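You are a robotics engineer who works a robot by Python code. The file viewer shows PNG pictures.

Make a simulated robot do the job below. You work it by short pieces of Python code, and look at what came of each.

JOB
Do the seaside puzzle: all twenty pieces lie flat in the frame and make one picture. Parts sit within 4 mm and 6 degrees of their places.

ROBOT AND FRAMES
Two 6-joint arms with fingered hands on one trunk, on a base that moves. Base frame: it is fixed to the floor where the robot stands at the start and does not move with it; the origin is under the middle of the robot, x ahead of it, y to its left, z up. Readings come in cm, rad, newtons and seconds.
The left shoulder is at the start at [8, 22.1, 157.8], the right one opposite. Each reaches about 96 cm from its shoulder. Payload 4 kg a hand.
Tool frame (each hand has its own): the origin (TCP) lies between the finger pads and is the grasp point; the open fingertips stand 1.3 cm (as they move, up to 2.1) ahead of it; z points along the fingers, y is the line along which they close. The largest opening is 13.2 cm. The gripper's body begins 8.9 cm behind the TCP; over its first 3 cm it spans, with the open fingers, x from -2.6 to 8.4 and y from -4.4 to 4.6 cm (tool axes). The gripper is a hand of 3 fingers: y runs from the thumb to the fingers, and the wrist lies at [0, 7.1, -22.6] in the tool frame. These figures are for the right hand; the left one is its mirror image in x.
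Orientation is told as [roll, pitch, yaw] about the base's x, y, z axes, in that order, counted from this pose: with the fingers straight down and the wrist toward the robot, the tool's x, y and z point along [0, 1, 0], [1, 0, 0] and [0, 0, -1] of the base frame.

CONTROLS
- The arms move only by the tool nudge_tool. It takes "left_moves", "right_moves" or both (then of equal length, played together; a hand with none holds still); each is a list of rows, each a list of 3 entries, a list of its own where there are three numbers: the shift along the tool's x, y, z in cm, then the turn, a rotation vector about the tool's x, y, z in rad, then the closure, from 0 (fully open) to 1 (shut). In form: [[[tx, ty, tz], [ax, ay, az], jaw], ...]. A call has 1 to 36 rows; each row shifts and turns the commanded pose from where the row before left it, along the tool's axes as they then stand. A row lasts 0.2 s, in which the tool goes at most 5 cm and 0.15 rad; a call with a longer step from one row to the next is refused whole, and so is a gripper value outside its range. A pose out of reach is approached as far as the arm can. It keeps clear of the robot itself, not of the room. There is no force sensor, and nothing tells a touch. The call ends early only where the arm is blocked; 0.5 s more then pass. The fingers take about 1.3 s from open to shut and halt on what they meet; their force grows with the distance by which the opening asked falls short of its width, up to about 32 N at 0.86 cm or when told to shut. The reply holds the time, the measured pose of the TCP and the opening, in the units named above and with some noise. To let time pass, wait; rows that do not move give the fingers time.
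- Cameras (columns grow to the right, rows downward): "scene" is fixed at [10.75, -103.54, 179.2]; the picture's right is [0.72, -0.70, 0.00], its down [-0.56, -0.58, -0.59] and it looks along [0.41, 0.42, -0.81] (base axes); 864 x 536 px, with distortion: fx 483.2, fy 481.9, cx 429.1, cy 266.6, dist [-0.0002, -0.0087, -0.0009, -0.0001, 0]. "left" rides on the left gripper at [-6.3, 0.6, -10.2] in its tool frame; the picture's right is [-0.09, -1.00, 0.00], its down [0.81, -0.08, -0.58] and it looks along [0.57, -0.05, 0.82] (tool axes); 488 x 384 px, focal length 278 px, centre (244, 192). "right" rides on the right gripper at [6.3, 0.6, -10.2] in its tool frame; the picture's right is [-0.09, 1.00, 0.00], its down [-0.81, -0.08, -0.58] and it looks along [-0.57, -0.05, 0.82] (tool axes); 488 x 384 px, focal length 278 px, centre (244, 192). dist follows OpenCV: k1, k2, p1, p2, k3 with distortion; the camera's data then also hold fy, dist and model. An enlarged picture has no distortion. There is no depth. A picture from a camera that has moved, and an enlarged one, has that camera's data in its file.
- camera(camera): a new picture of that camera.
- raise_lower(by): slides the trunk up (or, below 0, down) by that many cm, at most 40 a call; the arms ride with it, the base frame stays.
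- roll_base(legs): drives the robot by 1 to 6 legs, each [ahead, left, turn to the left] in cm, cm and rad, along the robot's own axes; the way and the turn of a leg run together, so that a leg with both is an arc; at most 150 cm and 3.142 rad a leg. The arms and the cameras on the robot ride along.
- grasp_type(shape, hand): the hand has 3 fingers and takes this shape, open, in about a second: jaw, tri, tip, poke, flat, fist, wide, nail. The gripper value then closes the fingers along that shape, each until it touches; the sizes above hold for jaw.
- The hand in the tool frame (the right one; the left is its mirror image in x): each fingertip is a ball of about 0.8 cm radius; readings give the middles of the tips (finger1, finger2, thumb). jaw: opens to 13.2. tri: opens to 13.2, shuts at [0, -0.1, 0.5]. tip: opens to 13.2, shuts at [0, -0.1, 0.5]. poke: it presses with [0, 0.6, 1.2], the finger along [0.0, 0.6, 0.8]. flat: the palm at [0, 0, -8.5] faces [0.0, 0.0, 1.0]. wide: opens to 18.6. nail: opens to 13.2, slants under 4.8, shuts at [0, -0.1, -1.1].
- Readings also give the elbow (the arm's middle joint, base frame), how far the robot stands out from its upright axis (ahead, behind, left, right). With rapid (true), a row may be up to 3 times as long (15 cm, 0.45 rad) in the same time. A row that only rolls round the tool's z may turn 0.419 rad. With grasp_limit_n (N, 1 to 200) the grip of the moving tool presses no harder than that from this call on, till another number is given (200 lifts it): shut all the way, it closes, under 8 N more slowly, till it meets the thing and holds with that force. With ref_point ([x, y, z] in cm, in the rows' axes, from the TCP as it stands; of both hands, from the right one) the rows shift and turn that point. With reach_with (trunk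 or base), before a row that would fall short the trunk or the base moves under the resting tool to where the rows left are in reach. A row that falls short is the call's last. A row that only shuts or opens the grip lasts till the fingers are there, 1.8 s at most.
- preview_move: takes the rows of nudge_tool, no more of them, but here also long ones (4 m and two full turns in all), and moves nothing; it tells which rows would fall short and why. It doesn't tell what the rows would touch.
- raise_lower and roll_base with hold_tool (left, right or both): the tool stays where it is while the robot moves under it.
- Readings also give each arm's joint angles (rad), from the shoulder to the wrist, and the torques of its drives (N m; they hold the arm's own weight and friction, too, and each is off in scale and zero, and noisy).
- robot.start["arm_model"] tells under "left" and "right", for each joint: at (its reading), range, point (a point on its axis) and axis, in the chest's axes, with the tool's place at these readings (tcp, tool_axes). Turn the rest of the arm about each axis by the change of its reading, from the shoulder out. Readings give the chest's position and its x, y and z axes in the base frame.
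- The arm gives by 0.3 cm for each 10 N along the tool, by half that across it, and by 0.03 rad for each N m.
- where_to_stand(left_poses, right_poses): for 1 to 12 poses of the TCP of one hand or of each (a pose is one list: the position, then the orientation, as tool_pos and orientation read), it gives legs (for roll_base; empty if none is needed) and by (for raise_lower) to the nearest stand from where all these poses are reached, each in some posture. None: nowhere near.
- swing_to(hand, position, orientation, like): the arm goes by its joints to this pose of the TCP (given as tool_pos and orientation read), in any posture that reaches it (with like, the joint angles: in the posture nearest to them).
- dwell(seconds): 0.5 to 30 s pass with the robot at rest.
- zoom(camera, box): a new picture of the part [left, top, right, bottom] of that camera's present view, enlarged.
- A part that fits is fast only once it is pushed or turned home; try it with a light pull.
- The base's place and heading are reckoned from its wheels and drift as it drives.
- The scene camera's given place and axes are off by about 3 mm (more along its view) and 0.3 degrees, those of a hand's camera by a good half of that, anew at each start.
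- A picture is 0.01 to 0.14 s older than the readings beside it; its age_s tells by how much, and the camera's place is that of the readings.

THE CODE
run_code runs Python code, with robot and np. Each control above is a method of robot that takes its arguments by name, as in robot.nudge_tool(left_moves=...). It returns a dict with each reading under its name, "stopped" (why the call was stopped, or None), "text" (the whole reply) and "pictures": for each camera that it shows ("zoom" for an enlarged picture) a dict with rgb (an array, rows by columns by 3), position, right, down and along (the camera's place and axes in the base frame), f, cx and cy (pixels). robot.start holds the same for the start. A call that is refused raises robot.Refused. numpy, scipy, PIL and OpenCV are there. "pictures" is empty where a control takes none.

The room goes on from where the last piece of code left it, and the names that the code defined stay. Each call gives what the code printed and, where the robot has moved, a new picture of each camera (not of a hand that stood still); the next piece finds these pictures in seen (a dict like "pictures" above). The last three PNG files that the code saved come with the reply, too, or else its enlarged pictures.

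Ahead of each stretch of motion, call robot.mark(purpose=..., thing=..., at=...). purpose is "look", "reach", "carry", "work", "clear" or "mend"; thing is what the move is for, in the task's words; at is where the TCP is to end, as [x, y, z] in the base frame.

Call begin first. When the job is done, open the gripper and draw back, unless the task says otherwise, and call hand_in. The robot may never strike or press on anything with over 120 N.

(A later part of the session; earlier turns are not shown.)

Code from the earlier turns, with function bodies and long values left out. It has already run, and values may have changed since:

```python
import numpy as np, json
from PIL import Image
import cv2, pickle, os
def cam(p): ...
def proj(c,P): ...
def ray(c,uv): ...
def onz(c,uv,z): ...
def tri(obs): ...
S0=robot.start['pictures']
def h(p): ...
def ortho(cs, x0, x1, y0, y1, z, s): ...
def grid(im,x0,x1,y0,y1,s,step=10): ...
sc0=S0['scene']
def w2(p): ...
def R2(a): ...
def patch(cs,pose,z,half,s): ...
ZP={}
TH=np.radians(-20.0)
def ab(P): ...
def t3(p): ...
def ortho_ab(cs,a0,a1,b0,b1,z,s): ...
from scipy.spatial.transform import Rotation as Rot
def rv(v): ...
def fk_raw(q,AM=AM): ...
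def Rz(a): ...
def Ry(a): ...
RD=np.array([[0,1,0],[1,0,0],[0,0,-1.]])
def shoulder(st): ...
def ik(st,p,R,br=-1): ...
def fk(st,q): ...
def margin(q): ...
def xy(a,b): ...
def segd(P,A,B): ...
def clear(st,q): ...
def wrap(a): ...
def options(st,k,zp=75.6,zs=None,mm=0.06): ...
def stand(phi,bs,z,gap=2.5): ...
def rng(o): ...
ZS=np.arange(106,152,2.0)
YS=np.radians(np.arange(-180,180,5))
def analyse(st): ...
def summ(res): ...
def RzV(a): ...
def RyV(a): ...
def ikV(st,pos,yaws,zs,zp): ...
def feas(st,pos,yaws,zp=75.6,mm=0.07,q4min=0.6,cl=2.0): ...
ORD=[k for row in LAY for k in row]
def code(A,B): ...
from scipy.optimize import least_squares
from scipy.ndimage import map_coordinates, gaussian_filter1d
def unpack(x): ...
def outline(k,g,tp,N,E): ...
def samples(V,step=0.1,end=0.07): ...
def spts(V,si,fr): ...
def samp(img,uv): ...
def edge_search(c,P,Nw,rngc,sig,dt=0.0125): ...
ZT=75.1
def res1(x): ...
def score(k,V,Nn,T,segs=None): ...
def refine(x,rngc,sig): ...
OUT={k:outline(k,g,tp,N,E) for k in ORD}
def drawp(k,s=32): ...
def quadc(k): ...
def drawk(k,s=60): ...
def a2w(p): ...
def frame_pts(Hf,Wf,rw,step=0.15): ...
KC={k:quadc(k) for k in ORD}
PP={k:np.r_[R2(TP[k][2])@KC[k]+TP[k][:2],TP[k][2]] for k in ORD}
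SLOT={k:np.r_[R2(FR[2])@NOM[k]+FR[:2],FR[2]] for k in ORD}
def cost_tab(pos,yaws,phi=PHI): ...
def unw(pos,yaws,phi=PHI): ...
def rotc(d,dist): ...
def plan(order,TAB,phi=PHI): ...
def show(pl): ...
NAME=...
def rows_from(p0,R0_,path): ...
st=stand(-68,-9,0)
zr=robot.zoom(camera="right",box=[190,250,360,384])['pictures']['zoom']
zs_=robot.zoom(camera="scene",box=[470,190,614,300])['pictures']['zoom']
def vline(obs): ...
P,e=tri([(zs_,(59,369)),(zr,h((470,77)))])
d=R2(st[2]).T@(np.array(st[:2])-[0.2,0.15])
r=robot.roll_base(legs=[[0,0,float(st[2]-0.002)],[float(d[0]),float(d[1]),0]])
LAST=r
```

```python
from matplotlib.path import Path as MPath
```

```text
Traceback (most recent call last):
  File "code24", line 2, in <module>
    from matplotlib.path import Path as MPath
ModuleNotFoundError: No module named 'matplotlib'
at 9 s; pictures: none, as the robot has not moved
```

```python
POLY={k:OUT[k][0]-KC[k] for k in ORD}; PN={k:OUT[k][1] for k in ORD}
TS=60; THF=5.5
def t_uv(P): return (THF-P[...,::-1])*TS-.5
def interior_edges(tm,valid,uvinv,tuv,s,step=0.08,thr=16):
    f=cv2.GaussianBlur(tm.astype(np.float32),(0,0),0.025*s)
    gx=cv2.Sobel(f,cv2.CV_32F,1,0)/8; gy=cv2.Sobel(f,cv2.CV_32F,0,1)/8
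    a=(gx*gx).sum(-1);b=(gx*gy).sum(-1);c=(gy*gy).sum(-1); an=.5*np.arctan2(2*b,a-c); mag=np.sqrt((a+c)/2+np.sqrt((a-c)**2/4+b*b))
    r,cc=np.nonzero(valid&(mag*0.1*s>thr)); nx,ny=np.cos(an[r,cc]),np.sin(an[r,cc])
    m0=mag[r,cc]; mp=map_coordinates(mag,[r+ny,cc+nx],order=1); mm=map_coordinates(mag,[r-ny,cc-nx],order=1)
    ok=(m0>=mp)&(m0>=mm); off=.5*(mm-mp)/np.minimum(mm-2*m0+mp,-1e-6)
    uv=np.c_[cc+off*nx,r+off*ny][ok]; n=np.c_[-ny,-nx][ok]; P=uvinv(uv)
    _,i=np.unique(np.round(P/step).astype(int),axis=0,return_index=True); P=P[i];n=n[i]
    ca=samp(f,tuv(P-.065*n)); cb=samp(f,tuv(P+.065*n)); ok=np.linalg.norm(ca-cb,axis=1)>thr
    return P[ok],n[ok],ca[ok],cb[ok]
FEAT={};TMP={}
for k in ORD:
    tm=patch([ZP[k]],PP[k],ZT,THF,TS); TMP[k]=tm
    m=np.zeros(tm.shape[:2],np.uint8); cv2.fillPoly(m,[np.round(t_uv(POLY[k])*16).astype(np.int32)],1,cv2.LINE_8,4)
    m=cv2.erode(m,cv2.getStructuringElement(cv2.MORPH_ELLIPSE,(17,17)))
    vw=(PP[k][:2]-sc0['position'][:2])/(sc0['position'][2]-76.8)@R2(PP[k][2])
    for z in np.linspace(0,1.7,8): cv2.circle(m,tuple(np.round(t_uv(vw*z)).astype(int).tolist()),int(.92*TS),0,-1)
    Pi,ni,ca,cb=interior_edges(tm,m>0,lambda uv:THF-(uv[:,::-1]+.5)/TS,t_uv,TS)
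    si,fr=samples(POLY[k],0.08); Po=spts(POLY[k],si,fr); no=PN[k][si]
    f=cv2.GaussianBlur(tm.astype(np.float32),(0,0),1.5); co=samp(f,t_uv(Po-.11*no))
    FEAT[k]=dict(P=np.vstack([Po,Pi]),n=np.vstack([no,ni]),ca=np.vstack([co,ca]),cb=np.vstack([co*np.nan,cb]),out=np.r_[np.ones(len(Po),bool),np.zeros(len(Pi),bool)])
print({k:(int(F['out'].sum()),int((~F['out']).sum())) for k,F in FEAT.items()})
def T4(R,p): M=np.eye(4);M[:3,:3]=R;M[:3,3]=p;return M
def T2(pose,z): return T4(Rz(pose[2]),[pose[0],pose[1],z])
def inv(M): return T4(M[:3,:3].T,-M[:3,:3].T@M[:3,3])
def app(M,P): return P@M[:3,:3].T+M[:3,3]
def dT(d): return T4(rv(d[3:6]),d[:3])
def toolT(r,h='left'): return T4(Rot.from_euler('xyz',r[h+'_orientation']).as_matrix()@RD,r[h+'_tool_pos'])
def camT(c):
    U,_,Vt=np.linalg.svd(np.stack([c['right'],c['down'],c['along']],1)); return T4(U@Vt,c['position'])
XC0=inv(toolT(robot.start))@camT(S0['left']); XC1=inv(toolT(LAST))@camT(LAST['pictures']['left']) if LAST['pictures'] else inv(toolT(LAST))@camT(seen['left'])
print(XC0.round(4));print(XC1.round(4))
def grab(n=2):
    big=np.zeros((384*n,488*n,3),np.uint8); Ts=[]
    for iy in range(n):
        for ix in range(n):
            z=robot.zoom(camera='left',box=[488/n*ix,384/n*iy,488/n*(ix+1),384/n*(iy+1)])['pictures']['zoom']
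            big[384*iy:384*(iy+1),488*ix:488*(ix+1)]=z['rgb']; Ts.append(camT(z))
            assert abs(z['cx']-(244*n-488*ix))<.3 and abs(z['cy']-(192*n-384*iy))<.3,(z['cx'],z['cy'])
    Tm=T4(Rot.from_matrix([t[:3,:3] for t in Ts]).mean().as_matrix(),np.mean([t[:3,3] for t in Ts],0))
    return dict(rgb=big,fl=cv2.GaussianBlur(big.astype(np.float32),(0,0),0.6),f=z['f'],cx=244*n-.5,cy=192*n-.5,Tc=Tm,sd=np.std([t[:3,3] for t in Ts],0))
G=grab(2); print(G['f'],G['sd'],G['Tc'].round(3))
def pj(G,Pc): return np.stack([G['f']*Pc[...,0]/Pc[...,2]+G['cx'],G['f']*Pc[...,1]/Pc[...,2]+G['cy']],-1)
def overlay(G,items,name='ov.png',pts=None,crop=None):
    im=G['rgb'].copy()
    for M,V,col in items:
        Pc=app(M,np.c_[V,np.zeros(len(V))])
        if (Pc[:,2]>1).all(): cv2.polylines(im,[np.round(pj(G,Pc)*16).clip(-1e6,1e6).astype(np.int32)],True,col,1,cv2.LINE_AA,4)
    if pts is not None:
        for p in pts: cv2.circle(im,(int(round(p[0])),int(round(p[1]))),1,(0,255,0),-1)
    if crop: im=im[crop[1]:crop[3],crop[0]:crop[2]]
    Image.fromarray(im).save(name)
overlay(G,[(inv(G['Tc'])@T2(PP[k],ZT),POLY[k],(255,0,255)) for k in ORD])
```

```text
{20: (322, 424), 8: (317, 340), 10: (333, 523), 16: (323, 588), 1: (326, 751), 14: (318, 317), 17: (336, 575), 7: (343, 388), 2: (344, 411), 4: (320, 318), 5: (343, 239), 13: (348, 346), 6: (327, 548), 15: (348, 112), 19: (331, 281), 12: (308, 322), 11: (326, 444), 9: (319, 301), 18: (329, 341), 3: (312, 464)}
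[[-9.31000e-02  8.14700e-01  5.72400e-01 -6.31000e+00]
 [-9.95700e-01 -7.70000e-02 -5.24000e-02  4.69800e-01]
 [ 1.40000e-03 -5.74800e-01  8.18300e-01 -1.02005e+01]
 [ 0.00000e+00  0.00000e+00  0.00000e+00  1.00000e+00]]
[[-9.50000e-02  8.14100e-01  5.72900e-01 -6.33530e+00]
 [-9.95500e-01 -7.80000e-02 -5.42000e-02  4.77200e-01]
 [ 6.00000e-04 -5.75500e-01  8.17800e-01 -1.01683e+01]
 [ 0.00000e+00  0.00000e+00  0.00000e+00  1.00000e+00]]
556.7 [0. 0. 0.] [[-1.960e-01  8.020e-01  5.650e-01  9.750e+00]
 [ 9.810e-01  1.580e-01  1.150e-01 -6.554e+01]
 [ 3.000e-03  5.770e-01 -8.170e-01  1.048e+02]
 [ 0.000e+00  0.000e+00  0.000e+00  1.000e+00]]
at 9 s; pictures: ov.png
```

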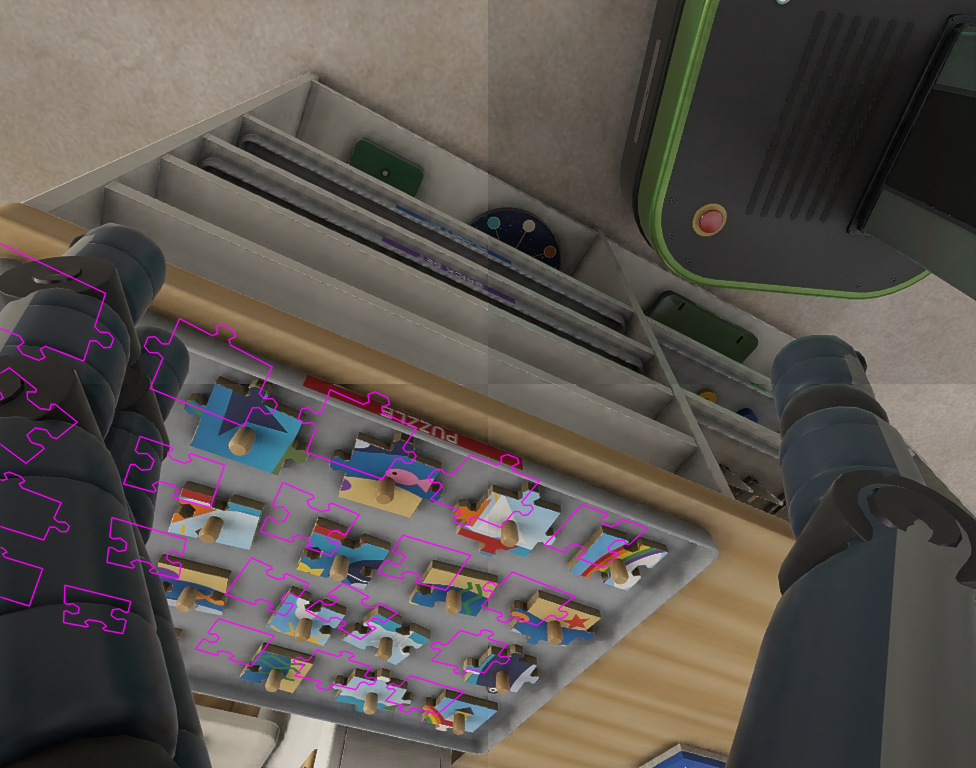

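```python
def grab(n=2):
    base=robot.camera(camera='left'); b0=base['pictures']['left']; ref=cv2.resize(b0['rgb'].astype(np.float32),(488*n,384*n),interpolation=cv2.INTER_LINEAR)
    big=np.zeros((384*n,488*n,3),np.float32)
    for iy in range(n):
        for ix in range(n):
            z=robot.zoom(camera='left',box=[488/n*ix,384/n*iy,488/n*(ix+1),384/n*(iy+1)])['pictures']['zoom']
            t=z['rgb'].astype(np.float32); rf=ref[384*iy:384*(iy+1),488*ix:488*(ix+1)]
            tb=cv2.blur(t,(9,9))[4::8,4::8].reshape(-1,3); rb_=cv2.blur(rf,(9,9))[4::8,4::8].reshape(-1,3)
            for c in range(3):
                A=np.c_[tb[:,c],tb[:,c]**2/255]; w=np.linalg.solve(A.T@A+np.diag([0,2e3]),A.T@rb_[:,c]); t[...,c]=w[0]*t[...,c]+w[1]*t[...,c]**2/255
            big[384*iy:384*(iy+1),488*ix:488*(ix+1)]=t
    return dict(rgb=big.clip(0,255).astype(np.uint8),fl=cv2.GaussianBlur(big,(0,0),0.6),f=278.36*n,cx=244*n-.5,cy=192*n-.5,Tc=camT(b0),n=n)
KNR=0.76
def occl_mask(G,M,occ):
    """pixels hidden for the plane M (object->camera) by the solids in occ: list of (M,kind,data)"""
    m=np.zeros(G['rgb'].shape[:2],np.uint8); an=np.linspace(0,2*np.pi,16,endpoint=False)
    for Mo,kind,V in occ:
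        if kind=='knob':
            Pc=app(Mo,np.array([[KNR*np.cos(a),KNR*np.sin(a),z] for a in an for z in (0,1.75)]))
            if (Pc[:,2]>1).all(): cv2.fillConvexPoly(m,cv2.convexHull(pj(G,Pc).clip(-5000,5000).astype(np.int32)),1)
        else:
            for z in np.linspace(-0.85,0,5):
                Pc=app(Mo,np.c_[V,np.full(len(V),z)])
                if (Pc[:,2]>1).all(): cv2.fillPoly(m,[pj(G,Pc).clip(-5000,5000).astype(np.int32)],1)
    return m
def measure(G,M,F,rng_,mask=None,gain=None,ctol=45,maxd=45):
    P=np.c_[F['P'],np.zeros(len(F['P']))]; n=np.c_[F['n'],np.zeros(len(P))]
    Pc=app(M,P); ok=(Pc[:,2]>3)&(np.linalg.norm(Pc,axis=1)<maxd); Pc[~ok]=[0,0,10]
    uv=pj(G,Pc); H,W=G['rgb'].shape[:2]; ok&=(uv[:,0]>6)&(uv[:,0]<W-7)&(uv[:,1]>6)&(uv[:,1]<H-7)
    idx=np.nonzero(ok)[0]
    if mask is not None: idx=idx[mask[uv[idx,1].astype(int),uv[idx,0].astype(int)]==0]
    if len(idx)==0: return None
    P=P[idx];n=n[idx]; dt=0.0125 if rng_<.3 else .025; e=int(round(.085/dt)); K=int(rng_/dt); t=np.arange(-K-e,K+e+1)*dt
    Q=app(M,P[:,None]+t[None,:,None]*n[:,None]); col=samp(G['fl'],pj(G,Q))
    g=gain if gain is not None else np.ones(3)
    ca=F['ca'][idx]*g; cb=F['cb'][idx]*g; isout=F['out'][idx]
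    D=gaussian_filter1d(col,1.5,axis=1,order=1)[:,e:-e]/dt*.06; ci=col[:,:-2*e]; co=col[:,2*e:]; tt=t[e:-e]
    dv=np.where(isout[:,None],1,cb-ca); dv=dv/np.linalg.norm(dv,axis=1,keepdims=True)
    S=np.where(isout[:,None],np.linalg.norm(D,axis=-1),(D*dv[:,None]).sum(-1))
    def cd(a,b):   # colour distance that forgives shading
        s=np.clip((a*b).sum(-1)/((b*b).sum(-1)+1),.7,1.25); return np.linalg.norm(a-s[...,None]*b,axis=-1)
    ce=cd(ci,ca[:,None]); ce=np.where(isout[:,None],ce,np.maximum(ce,cd(co,np.nan_to_num(cb)[:,None])))
    pk=np.zeros(S.shape,bool); pk[:,1:-1]=(S[:,1:-1]>=S[:,:-2])&(S[:,1:-1]>=S[:,2:])
    sc=pk*np.clip(S,0,40)*np.exp(-.5*(tt/(rng_*.6))**2)*np.exp(-.5*(ce/(ctol*.6))**2)
    m=np.clip(sc.argmax(1),1,len(tt)-2); r=np.arange(len(m)); a,b,d=S[r,m-1],S[r,m],S[r,m+1]
    tm=tt[m]+dt*np.clip(.5*(a-d)/np.minimum(a-2*b+d,-1e-6),-1,1)
    good=(sc[r,m]>0)&(b>5)&(ce[r,m]<ctol)
    Pm=P+tm[:,None]*n; uvm=pj(G,app(M,Pm))
    if mask is not None: good&=mask[uvm[:,1].astype(int).clip(0,H-1),uvm[:,0].astype(int).clip(0,W-1)]==0
    tg=pj(G,app(M,Pm+.01*np.c_[-n[:,1],n[:,0],0*tm]))-uvm; ni=np.c_[tg[:,1],-tg[:,0]]; ni/=np.linalg.norm(ni,axis=1,keepdims=True)
    w=np.clip(b/20,0,1)
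    cm=np.linalg.inv(M)[:3,3]; vw=cm-P; side=0.8*(vw*n).sum(1)/np.abs(vw[:,2])
    w=w*np.where(isout&(side>-.01)&(side<.09),.3,1)
    return dict(P=P[good],uv=uvm[good],n=ni[good],w=w[good],ci=ci[r,m][good],ca=F['ca'][idx][good],tried=len(idx),idx=idx[good])
def resid(G,M,o): return ((pj(G,app(M,o['P']))-o['uv'])*o['n']).sum(1)/G['n']      # in plain pixels
def solve(fun,x0,scale,prior=None,it=4):
    x=np.array(x0,float)
    for _ in range(it):
        r,w=fun(x); J=np.stack([(fun(x+1e-5*np.eye(len(x))[i])[0]-r)/1e-5 for i in range(len(x))],1)
        ww=w/(1+(r/scale)**2)**2/scale**2*.1; Hh=J.T@(J*ww[:,None]); g=J.T@(ww*r)
        pw=1/np.asarray(prior,float)**2 if prior is not None else np.full(len(x),1e-6)
        x=x-np.linalg.solve(Hh+np.diag(pw),g+pw*x)
    return x,np.sqrt(np.diag(np.linalg.inv(Hh+np.diag(pw)))),fun(x)[0]
GAIN=np.ones(3)*.85
def track(G,M0,objs,pivot,prior,sched=(.4,.25,.15,.1,.1),extra=(),fmask=None,maxd=45):
    """objs: list of (F, T object->group, has knob); M0 group->camera. Returns the refined M."""
    global GAIN
    Pv=T4(np.eye(3),pivot); x=np.zeros(6); mk=lambda x:M0@Pv@dT(x)@inv(Pv)
    for rng_ in sched:
        M=mk(x); mask=occl_mask(G,M,[(M@To,'knob',None) for F,To,kn in objs if kn]+list(extra))
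        if fmask is not None: mask=mask|fmask
        mask=cv2.dilate(mask,np.ones((5,5),np.uint8))
        ob=[(To,measure(G,M@To,F,rng_,mask,GAIN,maxd=maxd)) for F,To,kn in objs]; ob=[(To,o) for To,o in ob if o is not None and len(o['P'])]
        if not ob: return None,{}
        O={k:np.concatenate([app(To,o['P']) if k=='P' else o[k] for To,o in ob]) for k in ('P','uv','n','w','ci','ca')}
        dep=np.median(app(M,O['P'])[:,2]); sc=max(rng_*.3*278/dep,.35)
        x,sd,r=solve(lambda x:(resid(G,mk(x),O),O['w']),x,sc,prior)
        inl=np.abs(r)<sc
        if inl.sum()>60: GAIN=.5*GAIN+.5*O['ci'][inl].sum(0)/O['ca'][inl].sum(0)
    return mk(x),dict(x=x,sd=sd,n=int(inl.sum()),found=len(r),tried=sum(o['tried'] for _,o in ob),med=float(np.median(np.abs(r))),uv=O['uv'][inl],O={k:v[inl] for k,v in O.items()})
G=grab(2); GA=G
kn={19:(240,447),18:(385,495),17:(511,538),16:(622,577),13:(340,574),12:(452,605),11:(556,638),1:(459,727)}
def Wof(v): return T2([v[0],v[1],v[2]],v[3] if len(v)>3 else 0)
s=least_squares(lambda v:np.concatenate([pj(G,app(inv(G['Tc'])@Wof(v),np.r_[PP[k][:2],76.8]))-p for k,p in kn.items()]),[0,0,0,0.]); print(s.x.round(3),np.abs(s.fun).max())
WM=Wof(s.x)
M,info=track(G,inv(G['Tc'])@WM,[(FEAT[k],T2(PP[k],ZT),True) for k in ORD],np.r_[xy(68,-48),ZT],[1,1,1,.01,.01,.03],maxd=70)
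print({k:v for k,v in info.items() if k not in('uv','O')},GAIN)
WM=G['Tc']@M; print(WM.round(4))
overlay(G,[(M@T2(PP[k],ZT),POLY[k],(255,0,255)) for k in ORD],pts=info['uv'],crop=(100,340,760,768))
print('robot in map',ab(app(inv(WM),np.r_[LAST['robot x, y, heading'][:2],75])).round(2),np.degrees(LAST['robot x, y, heading'][2]-np.arctan2(WM[1,0],WM[0,0])-TH))
```

```text
[-0.51   0.094  0.059 -0.013] 2.098722420612603
{'x': array([ 0.00622552, -0.0894755 ,  0.34648846, -0.00068999, -0.00073848,
       -0.00117788]), 'sd': array([0.01548176, 0.00490524, 0.01122141, 0.00046294, 0.0004518 ,
       0.00042052]), 'n': 6573, 'found': 6823, 'tried': 9326, 'med': 0.09396695755320378} [0.83542322 0.79967775 0.78288173]
[[ 9.983e-01 -5.800e-02 -8.000e-04 -3.629e-01]
 [ 5.800e-02  9.983e-01  6.000e-04  1.720e-02]
 [ 7.000e-04 -7.000e-04  1.000e+00  2.517e-01]
 [ 0.000e+00  0.000e+00  0.000e+00  1.000e+00]]
robot in map [ 18.73 -10.07  74.73] -67.54983655567514
at 9 s; pictures: ov.png
```

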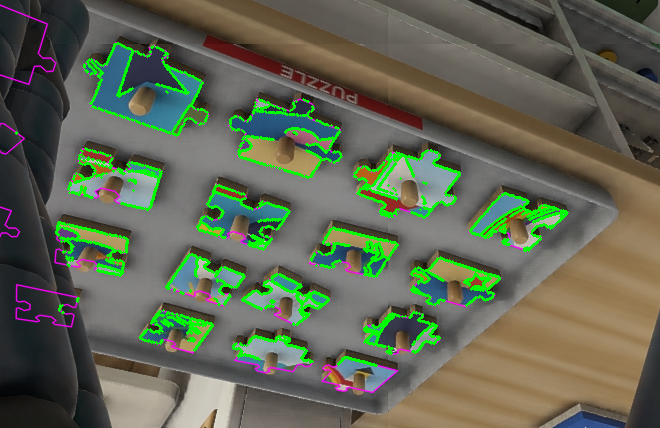

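```python
def planar(M,at):
    y=np.arctan2(M[1,0],M[0,0]); R=Rz(y); return T4(R,app(M,at)-R@at)
WT_=planar(WM,np.r_[xy(68,-48),ZT]); WF_=WT_.copy()
def cur_stand(r=None,W=None):
    r=r or LAST; W=WT_ if W is None else W
    ca_=np.array(r['chest axes']); S=np.array(r['chest position'])+np.array([7.68,22.34,0])@ca_
    hd=np.arctan2(ca_[0,1],ca_[0,0])-np.arctan2(W[1,0],W[0,0]); S=app(inv(W),S)
    o=S-Rz(hd)@np.array([8,22.1,0]); return [o[0],o[1],hd,S[2]]
ST=cur_stand(); print(ST,ab(shoulder(ST)))
Tm=inv(WT_)@toolT(LAST); print(ik(ST,Tm[:3,3],Tm[:3,:3]).round(3),LAST['left_joint angles'])
def stand(phi,bs,z,gap=None):
    d=xy(0,bs-ab(shoulder(ST))[1]); return [ST[0]+d[0],ST[1]+d[1],ST[2],z]
BS=np.arange(-25,-2,2.0)
def mktab(): return {k:(cost_tab(PP[k],YS-SLOT[k][2]+PP[k][2]),cost_tab(SLOT[k],YS)) for k in ORD}
TAB=mktab()
TAB[20][0][0][BS!=-9]=1e6; TAB[20][0][0][:,:,ZS<118]+=2.5
ORDER=[20,8,10,16,1,14,17,7,2,4,5,12,13,11,6,9,15,18,19,3]
PL=plan(ORDER,TAB); show(PL)
```

```text
[np.float64(14.57211129678803), np.float64(-16.37554341706939), np.float64(-1.5257476257516194), np.float64(157.4331881488989)] [ 42.7717435   -9.3045211  157.43318815]
[-0.501  0.51   0.     0.885  0.349 -2.011  0.549] [-0.496, 0.499, 0.0, 0.904, 0.346, -2.016, 0.548]
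total 108.9
 20 pick b   -9 z  120 yaw    24 c 0.0 | place b   -9 z  120 yaw  -155 c 1.5
  8 pick b   -9 z  120 yaw  -208 c 0.5 | place b   -9 z  110 yaw  -115 c 0.4
 10 pick b   -9 z  110 yaw    86 c 0.8 | place b   -9 z  110 yaw    85 c 1.9
 16 pick b   -9 z  124 yaw    44 c 0.4 | place b   -9 z  124 yaw   130 c 0.0
  1 pick b   -9 z  124 yaw    96 c 0.9 | place b   -9 z  120 yaw   -85 c 2.2
 14 pick b   -9 z  128 yaw  -155 c 1.4 | place b   -9 z  128 yaw  -160 c 2.3
 17 pick b   -9 z  128 yaw    28 c 0.0 | place b   -9 z  128 yaw  -155 c 0.0
  7 pick b   -9 z  128 yaw  -166 c 0.2 | place b   -9 z  128 yaw  -155 c 0.0
  2 pick b   -9 z  128 yaw    97 c 0.9 | place b   -9 z  128 yaw   -85 c 0.5
  4 pick b  -25 z  120 yaw  -199 c 0.0 | place b  -25 z  120 yaw  -115 c 0.0
  5 pick b  -25 z  120 yaw  -152 c 1.2 | place b  -13 z  120 yaw  -150 c 1.2
 12 pick b  -13 z  150 yaw  -108 c 1.0 | place b  -13 z  136 yaw  -115 c 1.2
 13 pick b  -13 z  136 yaw    25 c 0.0 | place b  -13 z  136 yaw  -155 c 0.5
 11 pick b  -13 z  136 yaw  -154 c 0.0 | place b  -13 z  136 yaw  -155 c 1.0
  6 pick b  -13 z  136 yaw  -213 c 0.0 | place b  -13 z  130 yaw  -130 c 0.0
  9 pick b  -13 z  130 yaw  -150 c 1.3 | place b  -13 z  130 yaw  -155 c 0.3
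 15 pick b  -13 z  130 yaw  -211 c 0.6 | place b  -13 z  130 yaw    85 c 0.3
 18 pick b  -13 z  130 yaw    70 c 0.0 | place b  -13 z  130 yaw  -115 c 0.0
 19 pick b  -13 z  130 yaw    -4 c 0.5 | place b  -13 z  130 yaw   -95 c 0.1
  3 pick b  -13 z  130 yaw  -190 c 0.0 | place b  -13 z  130 yaw  -100 c 0.1
at 9 s; pictures: none, as the robot has not moved
```

```python
from scipy.ndimage import maximum_filter1d
def clear(st,q):
    p,R,S,E,W=fk(st,q)
    sph=[(S+(E-S)*t,7.5 if t<.3 else 5.5) for t in np.linspace(0,1,7)]+[(E,7)]+[(E+(W-E)*t,5) for t in np.linspace(0,1,7)]+[(W,7)]
    sph+=[(p+R@np.array(v),r) for v,r in [((0,2.5,-17),4.5),((0,0,-12),5.2),((-6.5,.6,-11),2.5),((0,0,-6),4.6),((0,0,0),4.7)]]
    Pp=np.array([s[0] for s in sph]); r=np.array([s[1] for s in sph]); A=ab(Pp)
    dn=np.hypot(np.hypot(A[:,0]-62.5,A[:,1]-18.2),np.maximum(A[:,2]-108,0))-4.5-r
    dw=np.hypot(np.maximum(98.3-A[:,0],0),np.maximum(np.maximum(A[:,1]+27.5,-44-A[:,1]),0))-r
    dt=(np.hypot(np.maximum(50-A[:,0],0),np.maximum(A[:,2]-77,0))-r)[:16]
    return dn.min(),dw.min(),dt.min()
def yaw_of(st,T):
    y=np.arctan2(T[1,1],T[0,1]); S=shoulder(st); az=np.arctan2(T[1,3]-S[1],T[0,3]-S[0]); return az+wrap(y-az)
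def dense(st,p0,y0,p1,y1,v0,v1,zt,c):
    d=np.linalg.norm((p1-p0)[:2]); sc=min(.4,7/max(d,1e-3)); t=np.linspace(0,1,14)[1:]; SZ=[(0,p0[2])]
    za=p0[2]+v0; zb=p1[2]+v1
    if v0>0: SZ+=[(0,p0[2]+v0*u) for u in t]
    if zt is None: SZ+=[(u,za+(zb-za)*u) for u in np.linspace(0,1,60)[1:]]
    else:
        SZ+=[(sc*u*u,zt-(zt-za)*(1-u)**2) for u in t]+[(sc+(1-2*sc)*u,zt) for u in np.linspace(0,1,50)[1:]]+[(1-sc*(1-u)**2,zt-(zt-zb)*u*u) for u in t]
    if v1>0: SZ+=[(1,zb-v1*u) for u in t]
    s,z=np.array(SZ).T; S=shoulder(st); e=(p1-p0)[:2]/max(d,1e-3); n=np.array([-e[1],e[0]]); n=n*np.sign(n@(S[:2]-(p0+p1)[:2]/2))
    P=np.c_[p0[:2]+s[:,None]*(p1-p0)[:2]+(4*s*(1-s)*c)[:,None]*n,z]; Y=y0+(y1-y0)*s
    rad=P[:,:2]-S[:2]; rad/=np.linalg.norm(rad,axis=1,keepdims=True); ax=np.c_[rad[:,1],-rad[:,0],0*s]
    sg=np.linspace(0,1,41); need=np.zeros(41)
    for m,u in enumerate(sg[1:-1],1):
        i=np.argmin(np.abs(s-u))
        for tl in np.arange(0,.8,.03):
            q=ik(st,P[i],rv(ax[i]*tl)@Rz(Y[i])@RD)
            if q is not None and q[5]>-1.94: break
        need[m]=tl
    tl=np.zeros(len(s))
    if need.max()>0:
        env=gaussian_filter1d(maximum_filter1d(need,9),2.5); env*=np.clip(np.minimum(sg,1-sg)/.12,0,1); tl=np.interp(s,sg,np.maximum(env,need))
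    return P,[rv(ax[i]*tl[i])@Rz(Y[i])@RD for i in range(len(s))],s,tl
def resample(P,Rs,s,ramp0=.25,ramp1=.2):
    Rr=Rot.from_matrix(Rs); dl=np.maximum(np.linalg.norm(np.diff(P,axis=0),axis=1)/4.7,(Rr[:-1].inv()*Rr[1:]).magnitude()/.142)+1e-9
    l=np.r_[0,np.cumsum(dl)]
    for n in range(1,200):
        i=np.arange(n); f=np.minimum(1,np.minimum(ramp0+.25*i,ramp1+.25*(n-1-i)))
        if f.sum()>=l[-1]: break
    L=np.cumsum(f)/f.sum()*l[-1]; L[-1]=l[-1]
    from scipy.spatial.transform import Slerp
    return np.stack([np.interp(L,l,P[:,a]) for a in range(3)],1),Slerp(l,Rr)(L).as_matrix(),np.interp(L,l,s)
def route(st,p0,y0,p1,y1,v0=2.8,v1=2.0,zt=83.,verbose=True,**kw):
    best=None
    ce=min(min(clear(st,ik(st,p,Rz(y)@RD))) if ik(st,p,Rz(y)@RD) is not None else 9 for p,y in((p0,y0),(p1,y1)))
    for dz in (0,4):
        for c in (0,3,6,9,12,16,20,25,-4,-8):
            P,Rs,s,tl=dense(st,p0,y0,p1,y1,v0,v1,None if zt is None else zt+dz,c); Pr,Rr,sr=resample(P,Rs,s,**kw)
            qs=[ik(st,p,R) for p,R in zip(P[::2],Rs[::2])]
            if any(q is None for q in qs): continue
            qs=np.array(qs); mg=min(margin(q) for q in qs[3:]); cl=np.min([clear(st,q) for q in qs],0); jump=np.abs(np.diff(qs,axis=0)).max()
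            low=(P[:,2]-6.5*np.sin(tl))[tl>.02].min() if (tl>.02).any() else 99
            cost=len(Pr)+.05*abs(c)+.2*dz+6*tl.max()+200*max(.05-mg,0)+8*max(min(4.5,ce-.2)-cl.min(),0)+100*max(.55-qs[:,3].min(),0)+100*(jump>.6)+5*max(80.6-low,0)
            if best is None or cost<best[0]: best=(cost,Pr,Rr,sr,dict(c=c,dz=dz,n=len(Pr),mg=round(mg,2),cl=cl.round(1).tolist(),tilt=round(tl.max(),2),q4=round(qs[:,3].min(),2),jump=round(jump,2),low=round(low,1),pen=round(cost-len(Pr),1)))
    if verbose: print('route',best[4])
    return best[1:]
CMD=T4(Rz(-1.469)@RD,LAST['left_tool_pos']); JAW=0.
def to_rows(poses,jaws):
    return rows_from(CMD[:3,3],CMD[:3,:3],[(T[:3,3],T[:3,:3],j) for T,j in zip(poses,jaws)])
def report(r,tag=''):
    Tt=toolT(r); E=Tt[:3,3]-CMD[:3,3]; er=Rot.from_matrix(Tt[:3,:3]@CMD[:3,:3].T).as_rotvec()
    print(tag,'t',r['t'],'stopped',r['stopped'],'pos',r['left_tool_pos'],'err',E.round(2),er.round(4),'open',r['left_opening'],'tips',r['left_fingertips'],'q',r['left_joint angles'],'chest z',r['chest position'][2])
def go(poses,jaws,tag='',check=True,**kw):
    global CMD,LAST,JAW
    for a in range(0,len(poses),36):
        rows=to_rows(poses[a:a+36],jaws[a:a+36])
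        if check:
            pv=robot.preview_move(left_moves=rows)['text']
            if not pv.startswith('every row is in reach'): raise RuntimeError(pv)
        r=robot.nudge_tool(left_moves=rows,**kw); LAST=r; CMD=poses[a:a+36][-1].copy(); JAW=jaws[a:a+36][-1]; report(r,tag)
        if r['stopped']: print(r['text']); raise RuntimeError('stopped')
    return r
def trunk(by,**kw):
    global LAST
    r=robot.raise_lower(by=float(by),**kw); LAST=r
    if not kw: CMD[2,3]+=by
    report(r,'trunk')
    if r['stopped']: print(r['text']); raise RuntimeError('stopped')
ST=cur_stand(); T0=inv(WT_)@CMD; S=shoulder(ST); e=PP[20][:2]-S[:2]; e/=np.linalg.norm(e)
p1=np.r_[PP[20][:2]-7*e,94.2]
Pr,Rr,sr,inf=route(ST,T0[:3,3],yaw_of(ST,T0),p1,np.radians(24),0,0,None)
poses=[WT_@T4(R,p) for p,R in zip(Pr,Rr)]
print(robot.preview_move(left_moves=to_rows(poses,0.74*np.clip(sr*1.3,0,1)))['text'])
```

```text
route {'c': 0, 'dz': 0, 'n': 18, 'mg': np.float64(0.09), 'cl': [40.0, 33.7, 32.8], 'tilt': np.float64(0.17), 'q4': np.float64(0.83), 'jump': np.float64(0.25), 'low': np.float64(93.2), 'pen': np.float64(1.0)}
every row is in reach
left fingertips at the last pose, as now bent (base frame): [[41.9, -77.0, 94.1], [40.8, -74.9, 94.1], [28.2, -82.8, 94.1]]
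at 9 s; pictures: scene
```

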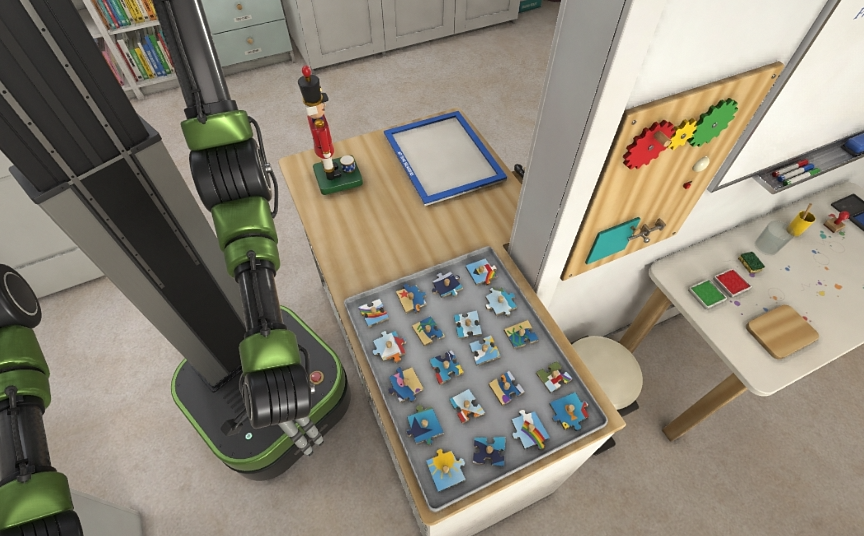

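```python
robot.mark(purpose="reach",thing=NAME[20],at=app(WT_,np.r_[PP[20][:2],76.5]).round(1).tolist())
go(poses,0.74*np.clip(sr*1.3,0,1),'approach')
G=grab(2); GB=G; GB['Tt']=toolT(LAST)
trunk(120-cur_stand()[3],hold_tool='left'); print(LAST['text'])
```

```text
approach t 13.4 stopped None pos [34.92, -79.35, 94.55] err [0.12 0.35 0.02] [-0.0014  0.0027 -0.0019] open 3.5 tips [[-1.2, 2.43, 0.55], [1.19, 2.45, 0.51], [0.01, -2.6, 0.36]] q [-0.035, 0.531, 0.0, 0.853, 0.702, -1.166, 1.765] chest z 157.81
trunk t 19.5 stopped None pos [34.92, -79.35, 94.68] err [0.12 0.35 0.15] [-0.0014  0.0027 -0.0019] open 3.5 tips [[-1.2, 2.43, 0.55], [1.19, 2.45, 0.51], [0.01, -2.6, 0.36]] q [-0.037, 0.752, 0.0, 1.611, 0.689, -1.941, 2.375] chest z 120.66
t: 19.5
left_tool_pos: [34.92, -79.35, 94.68]
left_orientation: [0.0, 0.003, 0.475]
left_opening: 3.5
left_shape: jaw
left_fingertips: [[-1.2, 2.43, 0.55], [1.19, 2.45, 0.51], [0.01, -2.6, 0.36]]
left_joint angles: [-0.037, 0.752, 0.0, 1.611, 0.689, -1.941, 2.375]
left_joint torques: [-0.36, 19.87, -0.33, 5.46, 0.31, 0.48, -0.25]
left_elbow: [39.3, -49.18, 95.73]
right_tool_pos: [-18.84, -65.85, 56.9]
right_orientation: [0.001, 0.002, -0.619]
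right_opening: 13.19
right_shape: jaw
right_fingertips: [[1.21, 7.42, 0.48], [-1.22, 7.4, 0.52], [0.01, -7.44, 0.41]]
right_joint angles: [0.251, 0.192, 0.0, 1.351, -0.635, -1.843, -1.18]
right_joint torques: [-0.27, 11.13, -0.21, 5.55, -0.31, -0.05, 0.06]
right_elbow: [-8.14, -35.8, 84.44]
trunk travel left (down, up): [-45.6, 38.4]
robot x, y, heading: [14.62, -14.94, -1.47]
stands out: [74.4, 29.0, 29.5, 45.6]
chest position: [14.62, -15.38, 120.66]
chest axes: [[0.1026, -0.9947, -0.003], [0.9947, 0.1026, 0.0004], [-0.0001, -0.0031, 1.0]]
at 19 s; pictures: scene, right, left, 066_zoom.png, 067_zoom.png, 068_zoom.png
```

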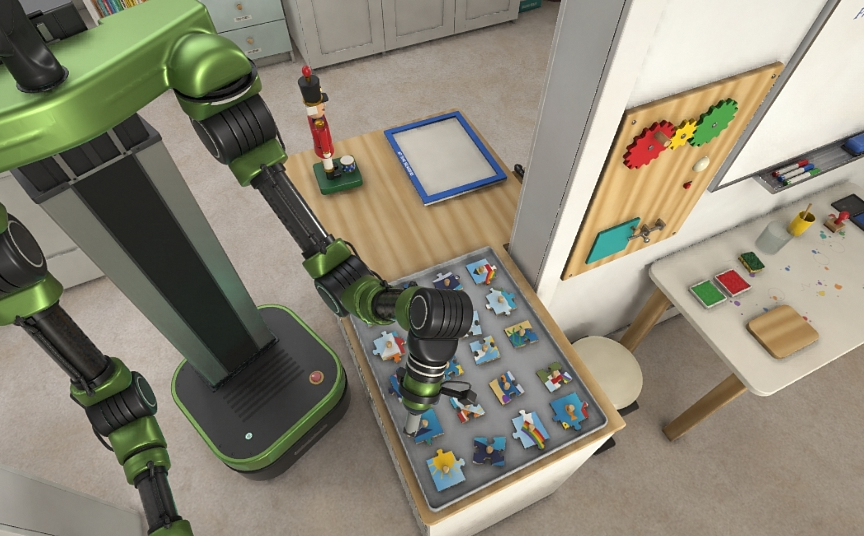

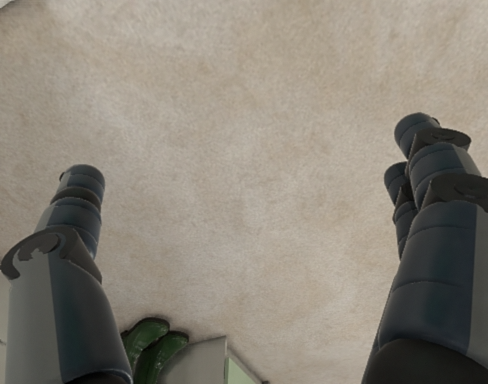

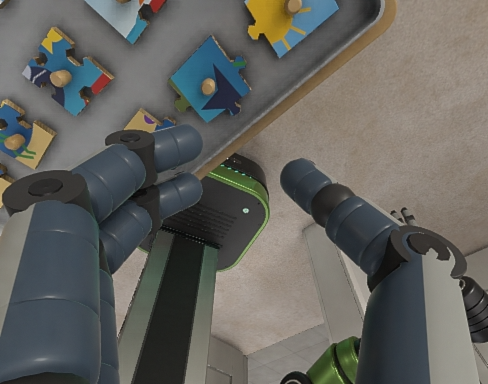

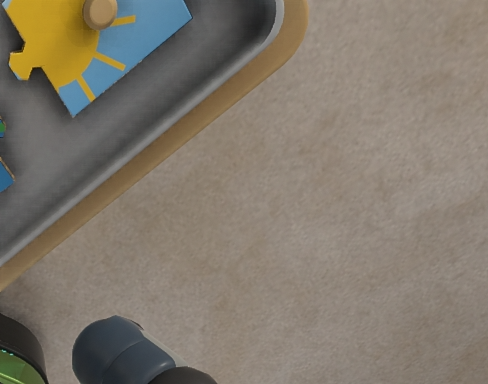

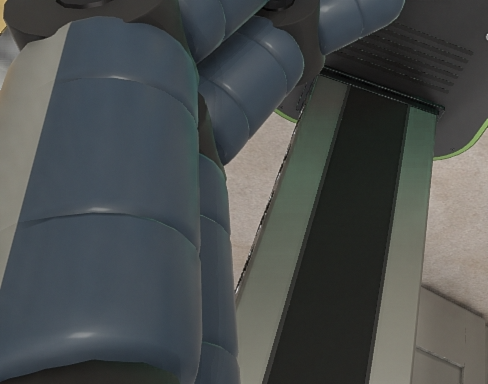

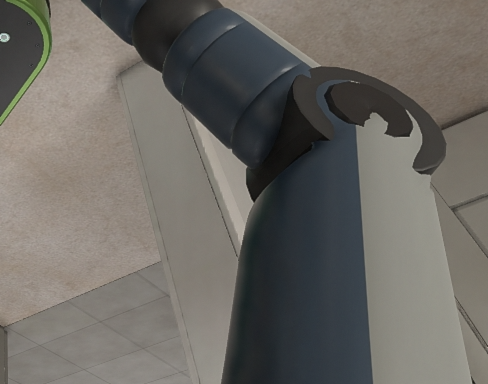

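```python
XE=np.eye(4)       # error of the camera's mount
INTRAY=list(ORD); VIEWS=[]
def brief(info): return {k:(np.round(v,4).tolist() if isinstance(v,np.ndarray) else round(v,3)) for k,v in info.items() if k not in('uv','O')}
def see_tray(G,W,piv,sched=(.8,.5,.25,.15,.1,.1),extra=(),fmask=None,ks=None):
    M,info=track(G,inv(G['Tc']@XE)@W,[(FEAT[k],T2(PP[k],ZT),True) for k in (ks or INTRAY)],piv,[1,1,.5,.01,.01,.02],sched,extra,fmask,maxd=60)
    print('tray',brief(info)); return M,info
Ma,_=see_tray(GA,WT_,np.r_[xy(68,-48),ZT]); VIEWS.append(dict(Tc=GA['Tc'],M=Ma,g='T',e=0,w=.4))
Mb,_=see_tray(GB,WT_,np.r_[PP[19][:2],ZT]); VIEWS.append(dict(Tc=GB['Tc'],M=Mb,g='T',e=0,w=.7))
G=grab(2); Mc,info=see_tray(G,WT_,np.r_[PP[19][:2],ZT]); VIEWS.append(dict(Tc=G['Tc'],M=Mc,g='T',e=0,w=.7))
overlay(G,[(Mc@T2(PP[k],ZT),POLY[k],(255,0,255)) for k in ORD],pts=info['uv'],crop=(0,0,976,450))
for v in VIEWS: 
    W=v['Tc']@v['M']; print(app(inv(WT_)@W,np.r_[PP[19][:2],ZT])-np.r_[PP[19][:2],ZT],Rot.from_matrix((inv(WT_)@W)[:3,:3]).as_rotvec().round(4))
```

```text
tray {'x': [0.0039, 0.0014, -0.0037, -0.0005, -0.0007, 0.0003], 'sd': [0.0162, 0.0053, 0.0117, 0.0006, 0.0007, 0.0006], 'n': 5113, 'found': 5350, 'tried': 6859, 'med': 0.095}
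tray {'x': [-0.1746, 0.293, -0.0166, 0.0003, 0.0027, 0.0006], 'sd': [0.0051, 0.0061, 0.0236, 0.0015, 0.0021, 0.0004], 'n': 2045, 'found': 2313, 'tried': 3842, 'med': 0.083}
tray {'x': [-0.1255, 0.2995, -0.025, 0.0031, 0.0019, 0.0017], 'sd': [0.0051, 0.0062, 0.0238, 0.0015, 0.0021, 0.0004], 'n': 2039, 'found': 2320, 'tried': 3847, 'med': 0.086}
[ 0.00714048 -0.0029273  -0.00842147] [-0.0005 -0.0007  0.0003]
[-0.1746423   0.29301169 -0.01658324] [0.0003 0.0027 0.0006]
[-0.12552314  0.29946409 -0.02504388] [0.0031 0.0019 0.0017]
at 19 s; pictures: ov.png
```

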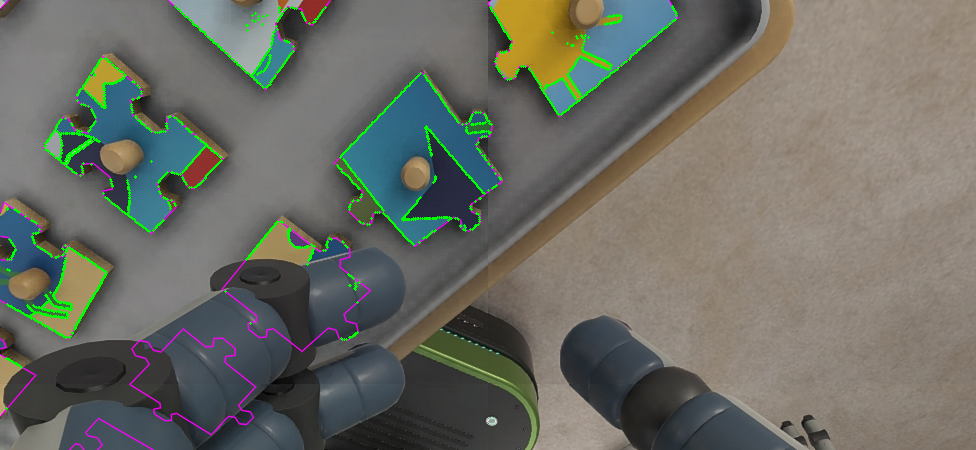

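```python
for k,F in FEAT.items():
    con=np.linalg.norm(np.nan_to_num(F['cb'])-F['ca'],axis=1); a,b=F['ca'],np.nan_to_num(F['cb'])
    s_=(a*b).sum(1)/((b*b).sum(1)+1); chroma=np.linalg.norm(a-s_[:,None]*b,axis=1)
    keep=F['out']|~((np.linalg.norm(F['P'],axis=1)<2.3)&(con<45)&(chroma<12))
    FEAT[k]={n:v[keep] for n,v in F.items()}
WT_=planar(G['Tc']@Mc,np.r_[PP[19][:2],ZT]); WF_=WT_.copy()
OPEN=0.78; KY=0.2; GH=1.5      # knob's y in the tool frame; TCP height over the piece's top at the grasp
def grasp_pose(k,yaw,dz=0):
    R=Rz(yaw)@RD; return np.r_[PP[k][:2],ZT+GH+dz]-R@np.array([0,KY,0])
ST=cur_stand(); CMD=T4(CMD[:3,:3],np.array(LAST['left_tool_pos'])); T0=inv(WT_)@CMD
yp=np.radians(24)
Pr,Rr,sr,inf=route(ST,T0[:3,3],yaw_of(ST,T0),grasp_pose(20,yp,2.5),yp,0,2.0,None)
go([WT_@T4(R,p) for p,R in zip(Pr,Rr)],[OPEN]*len(Pr),'hover')
G=grab(2); M,info=see_tray(G,WT_,np.r_[PP[20][:2],ZT]); VIEWS.append(dict(Tc=G['Tc'],M=M,g='T',e=0,w=1))
overlay(G,[(M@T2(PP[k],ZT),POLY[k],(255,0,255)) for k in ORD],pts=info['uv'])
XN=inv(toolT(LAST))@G['Tc']; print(XN.round(4))
print('knob foot in tool',app(XN@M,np.r_[PP[20][:2],ZT]).round(2))
```

```text
route {'c': 0, 'dz': 0, 'n': 7, 'mg': np.float64(0.11), 'cl': [24.0, 33.3, 11.2], 'tilt': np.float64(0.0), 'q4': np.float64(1.09), 'jump': np.float64(0.02), 'low': 99, 'pen': np.float64(0.0)}
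hover t 21.4 stopped None pos [34.21, -86.36, 79.32] err [ 0.08  0.14 -0.09] [ 0.0018 -0.0035  0.0044] open 2.82 tips [[-1.21, 2.21, 0.64], [1.2, 2.22, 0.57], [0.08, -2.4, 0.38]] q [-0.058, 0.752, 0.0, 1.115, 0.62, -1.534, 2.091] chest z 120.66
tray {'x': [0.0427, -0.0777, 0.0127, -0.0007, -0.0015, -0.0037], 'sd': [0.0055, 0.0106, 0.0215, 0.002, 0.0022, 0.0009], 'n': 998, 'found': 1041, 'tried': 2272, 'med': 0.116}
[[-9.20000e-02  8.15200e-01  5.71800e-01 -6.40860e+00]
 [-9.95800e-01 -7.46000e-02 -5.39000e-02  4.40400e-01]
 [-1.30000e-03 -5.74400e-01  8.18600e-01 -1.02683e+01]
 [ 0.00000e+00  0.00000e+00  0.00000e+00  1.00000e+00]]
knob foot in tool [-0.17  0.06  3.9 ]
at 21 s; pictures: scene, left, ov.png
```

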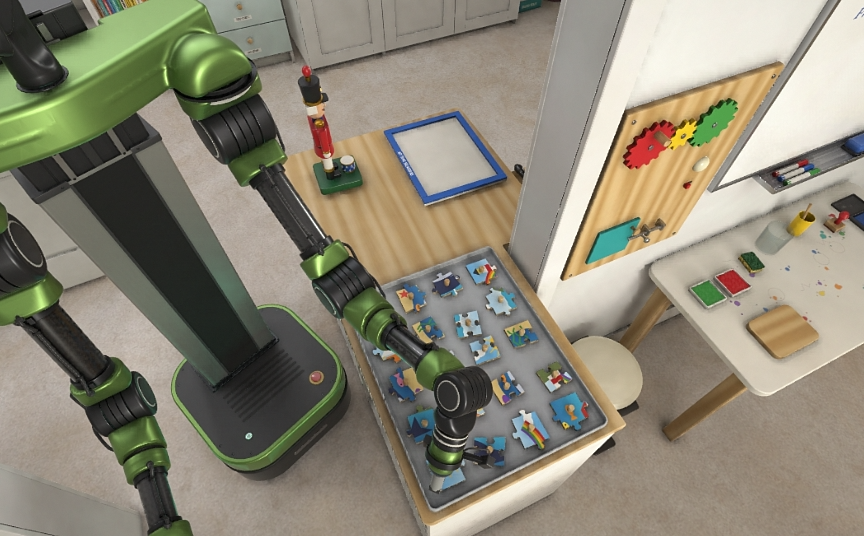

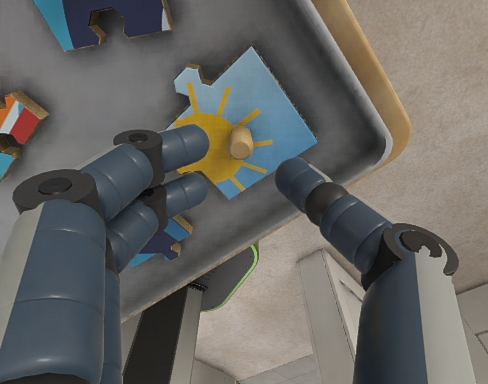

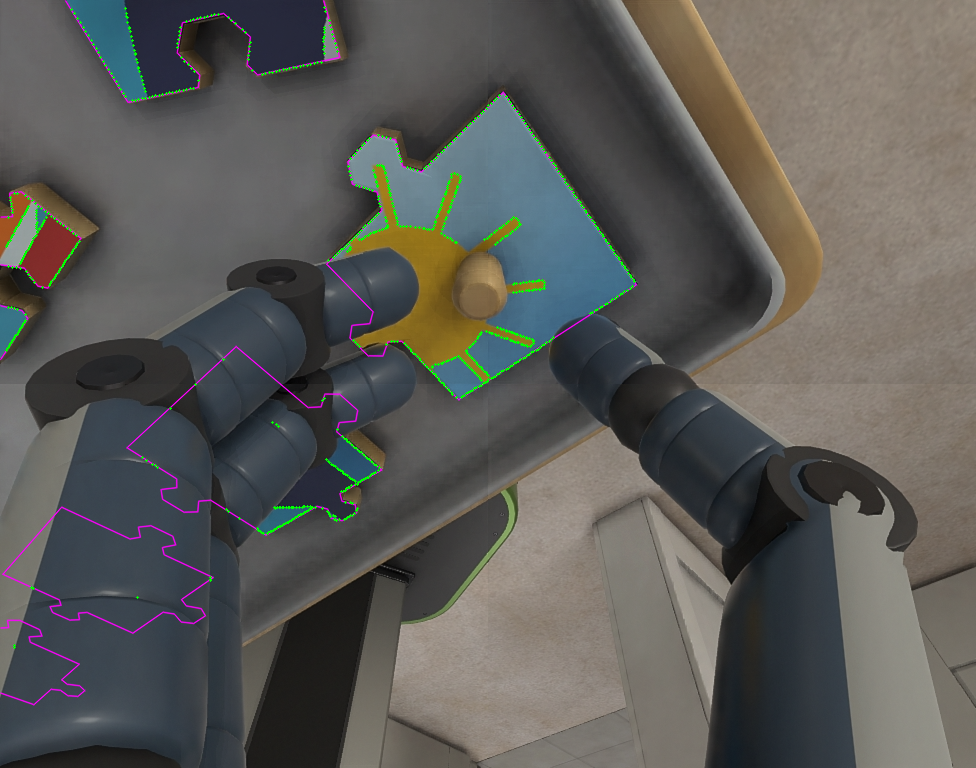

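```python
XN=T4(Rot.from_matrix([XC0[:3,:3],XC1[:3,:3],XN[:3,:3]]).mean().as_matrix(),[-6.32,0.55,-10.2])
G3=grab(3); im=G3['rgb'].copy()
for tpz in LAST['left_fingertips']:
    c=app(inv(XN),np.array(tpz)); d=c/np.linalg.norm(c); a=np.cross(d,[0,1,0]);a/=np.linalg.norm(a);b=np.cross(d,a)
    an=np.linspace(0,2*np.pi,60); cv2.polylines(im,[np.round(pj(G3,c+.8*(np.cos(an)[:,None]*a+np.sin(an)[:,None]*b))*16).astype(np.int32)],True,(255,0,255),1,cv2.LINE_AA,4)
Image.fromarray(cv2.resize(im[300:720,440:1040],None,fx=2,fy=2,interpolation=cv2.INTER_CUBIC)).save('ov.png')
```

```text
at 21 s; pictures: ov.png
```

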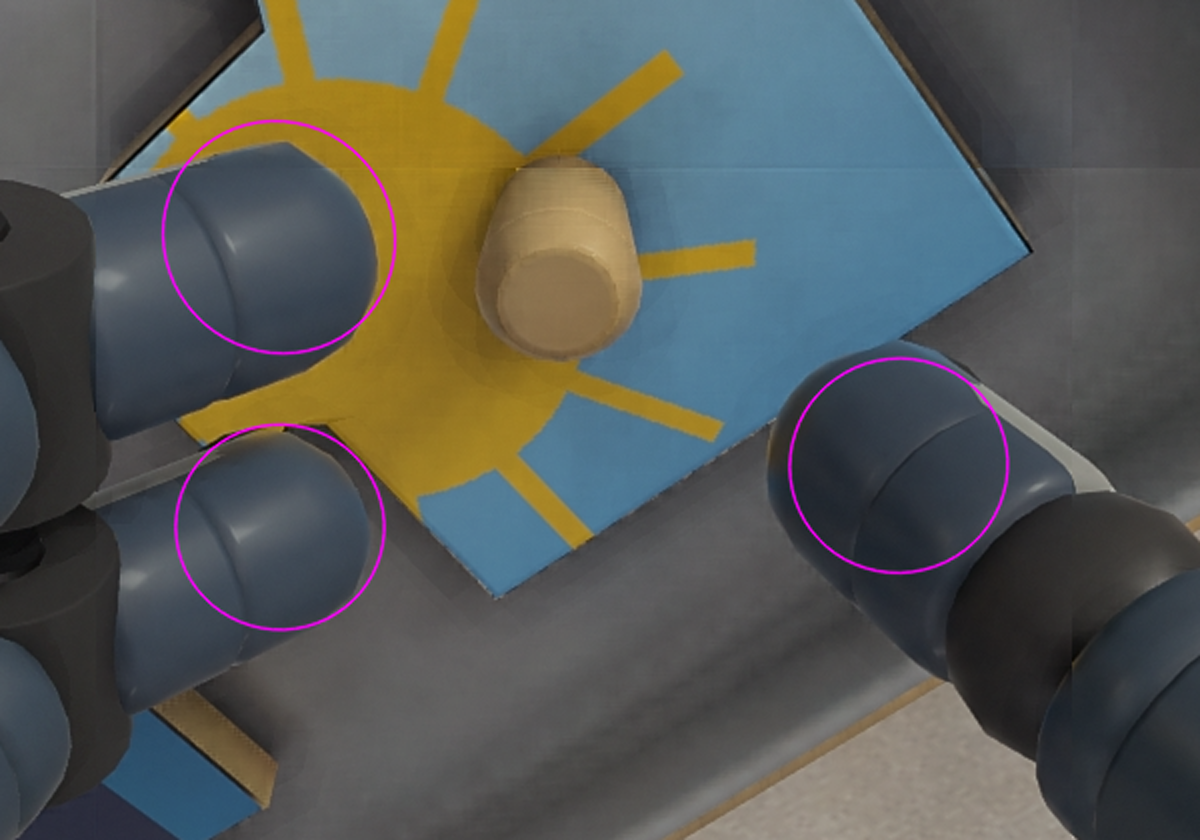

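```python
XN[:3,3]=[-6.32,0.46,-10.21]; GH=1.45
kf=app(XN@M,np.r_[PP[20][:2],ZT]); d=kf-[0,KY,GH]; print(d)
poses=[CMD@T4(np.eye(3),d*[1,1,f]) for f in (.35,.75,1)]; poses.append(poses[-1])
go(poses,[OPEN]*3+[1.0],'grip',grasp_limit_n=10)
G=grab(2); M2,info=track(G,inv(XN)@T4(np.eye(3),-d)@XN@M@T2(PP[20],ZT),[(FEAT[20],np.eye(4),True)],np.zeros(3),[.5,.5,.5,.1,.1,.2],(.5,.3,.15,.1,.1))
print(brief(info)); Hh=XN@M2; print(Hh.round(3))
overlay(G,[(M2,POLY[20],(255,0,255))],pts=info['uv'])
```

```text
[-0.07613521 -0.11129789  2.50304947]
grip t 23.9 stopped None pos [34.01, -86.65, 76.78] err [-0.06 -0.03 -0.13] [ 0.0018 -0.0035  0.0044] open 0.29 tips [[-1.2, 0.75, 0.52], [1.2, 0.73, 0.49], [-0.04, -0.95, 0.29]] q [-0.059, 0.745, 0.0, 1.052, 0.621, -1.477, 2.053] chest z 120.66
{'x': [-0.029, -0.076, 0.1694, 0.0013, -0.0062, -0.0646], 'sd': [0.0155, 0.0193, 0.0456, 0.0131, 0.0101, 0.004], 'n': 358, 'found': 378, 'tried': 608, 'med': 0.082}
[[ 0.767 -0.642 -0.003  0.032]
 [-0.642 -0.767  0.007  0.275]
 [-0.007 -0.003 -1.     1.281]
 [ 0.     0.     0.     1.   ]]
at 24 s; pictures: scene, left, ov.png
```

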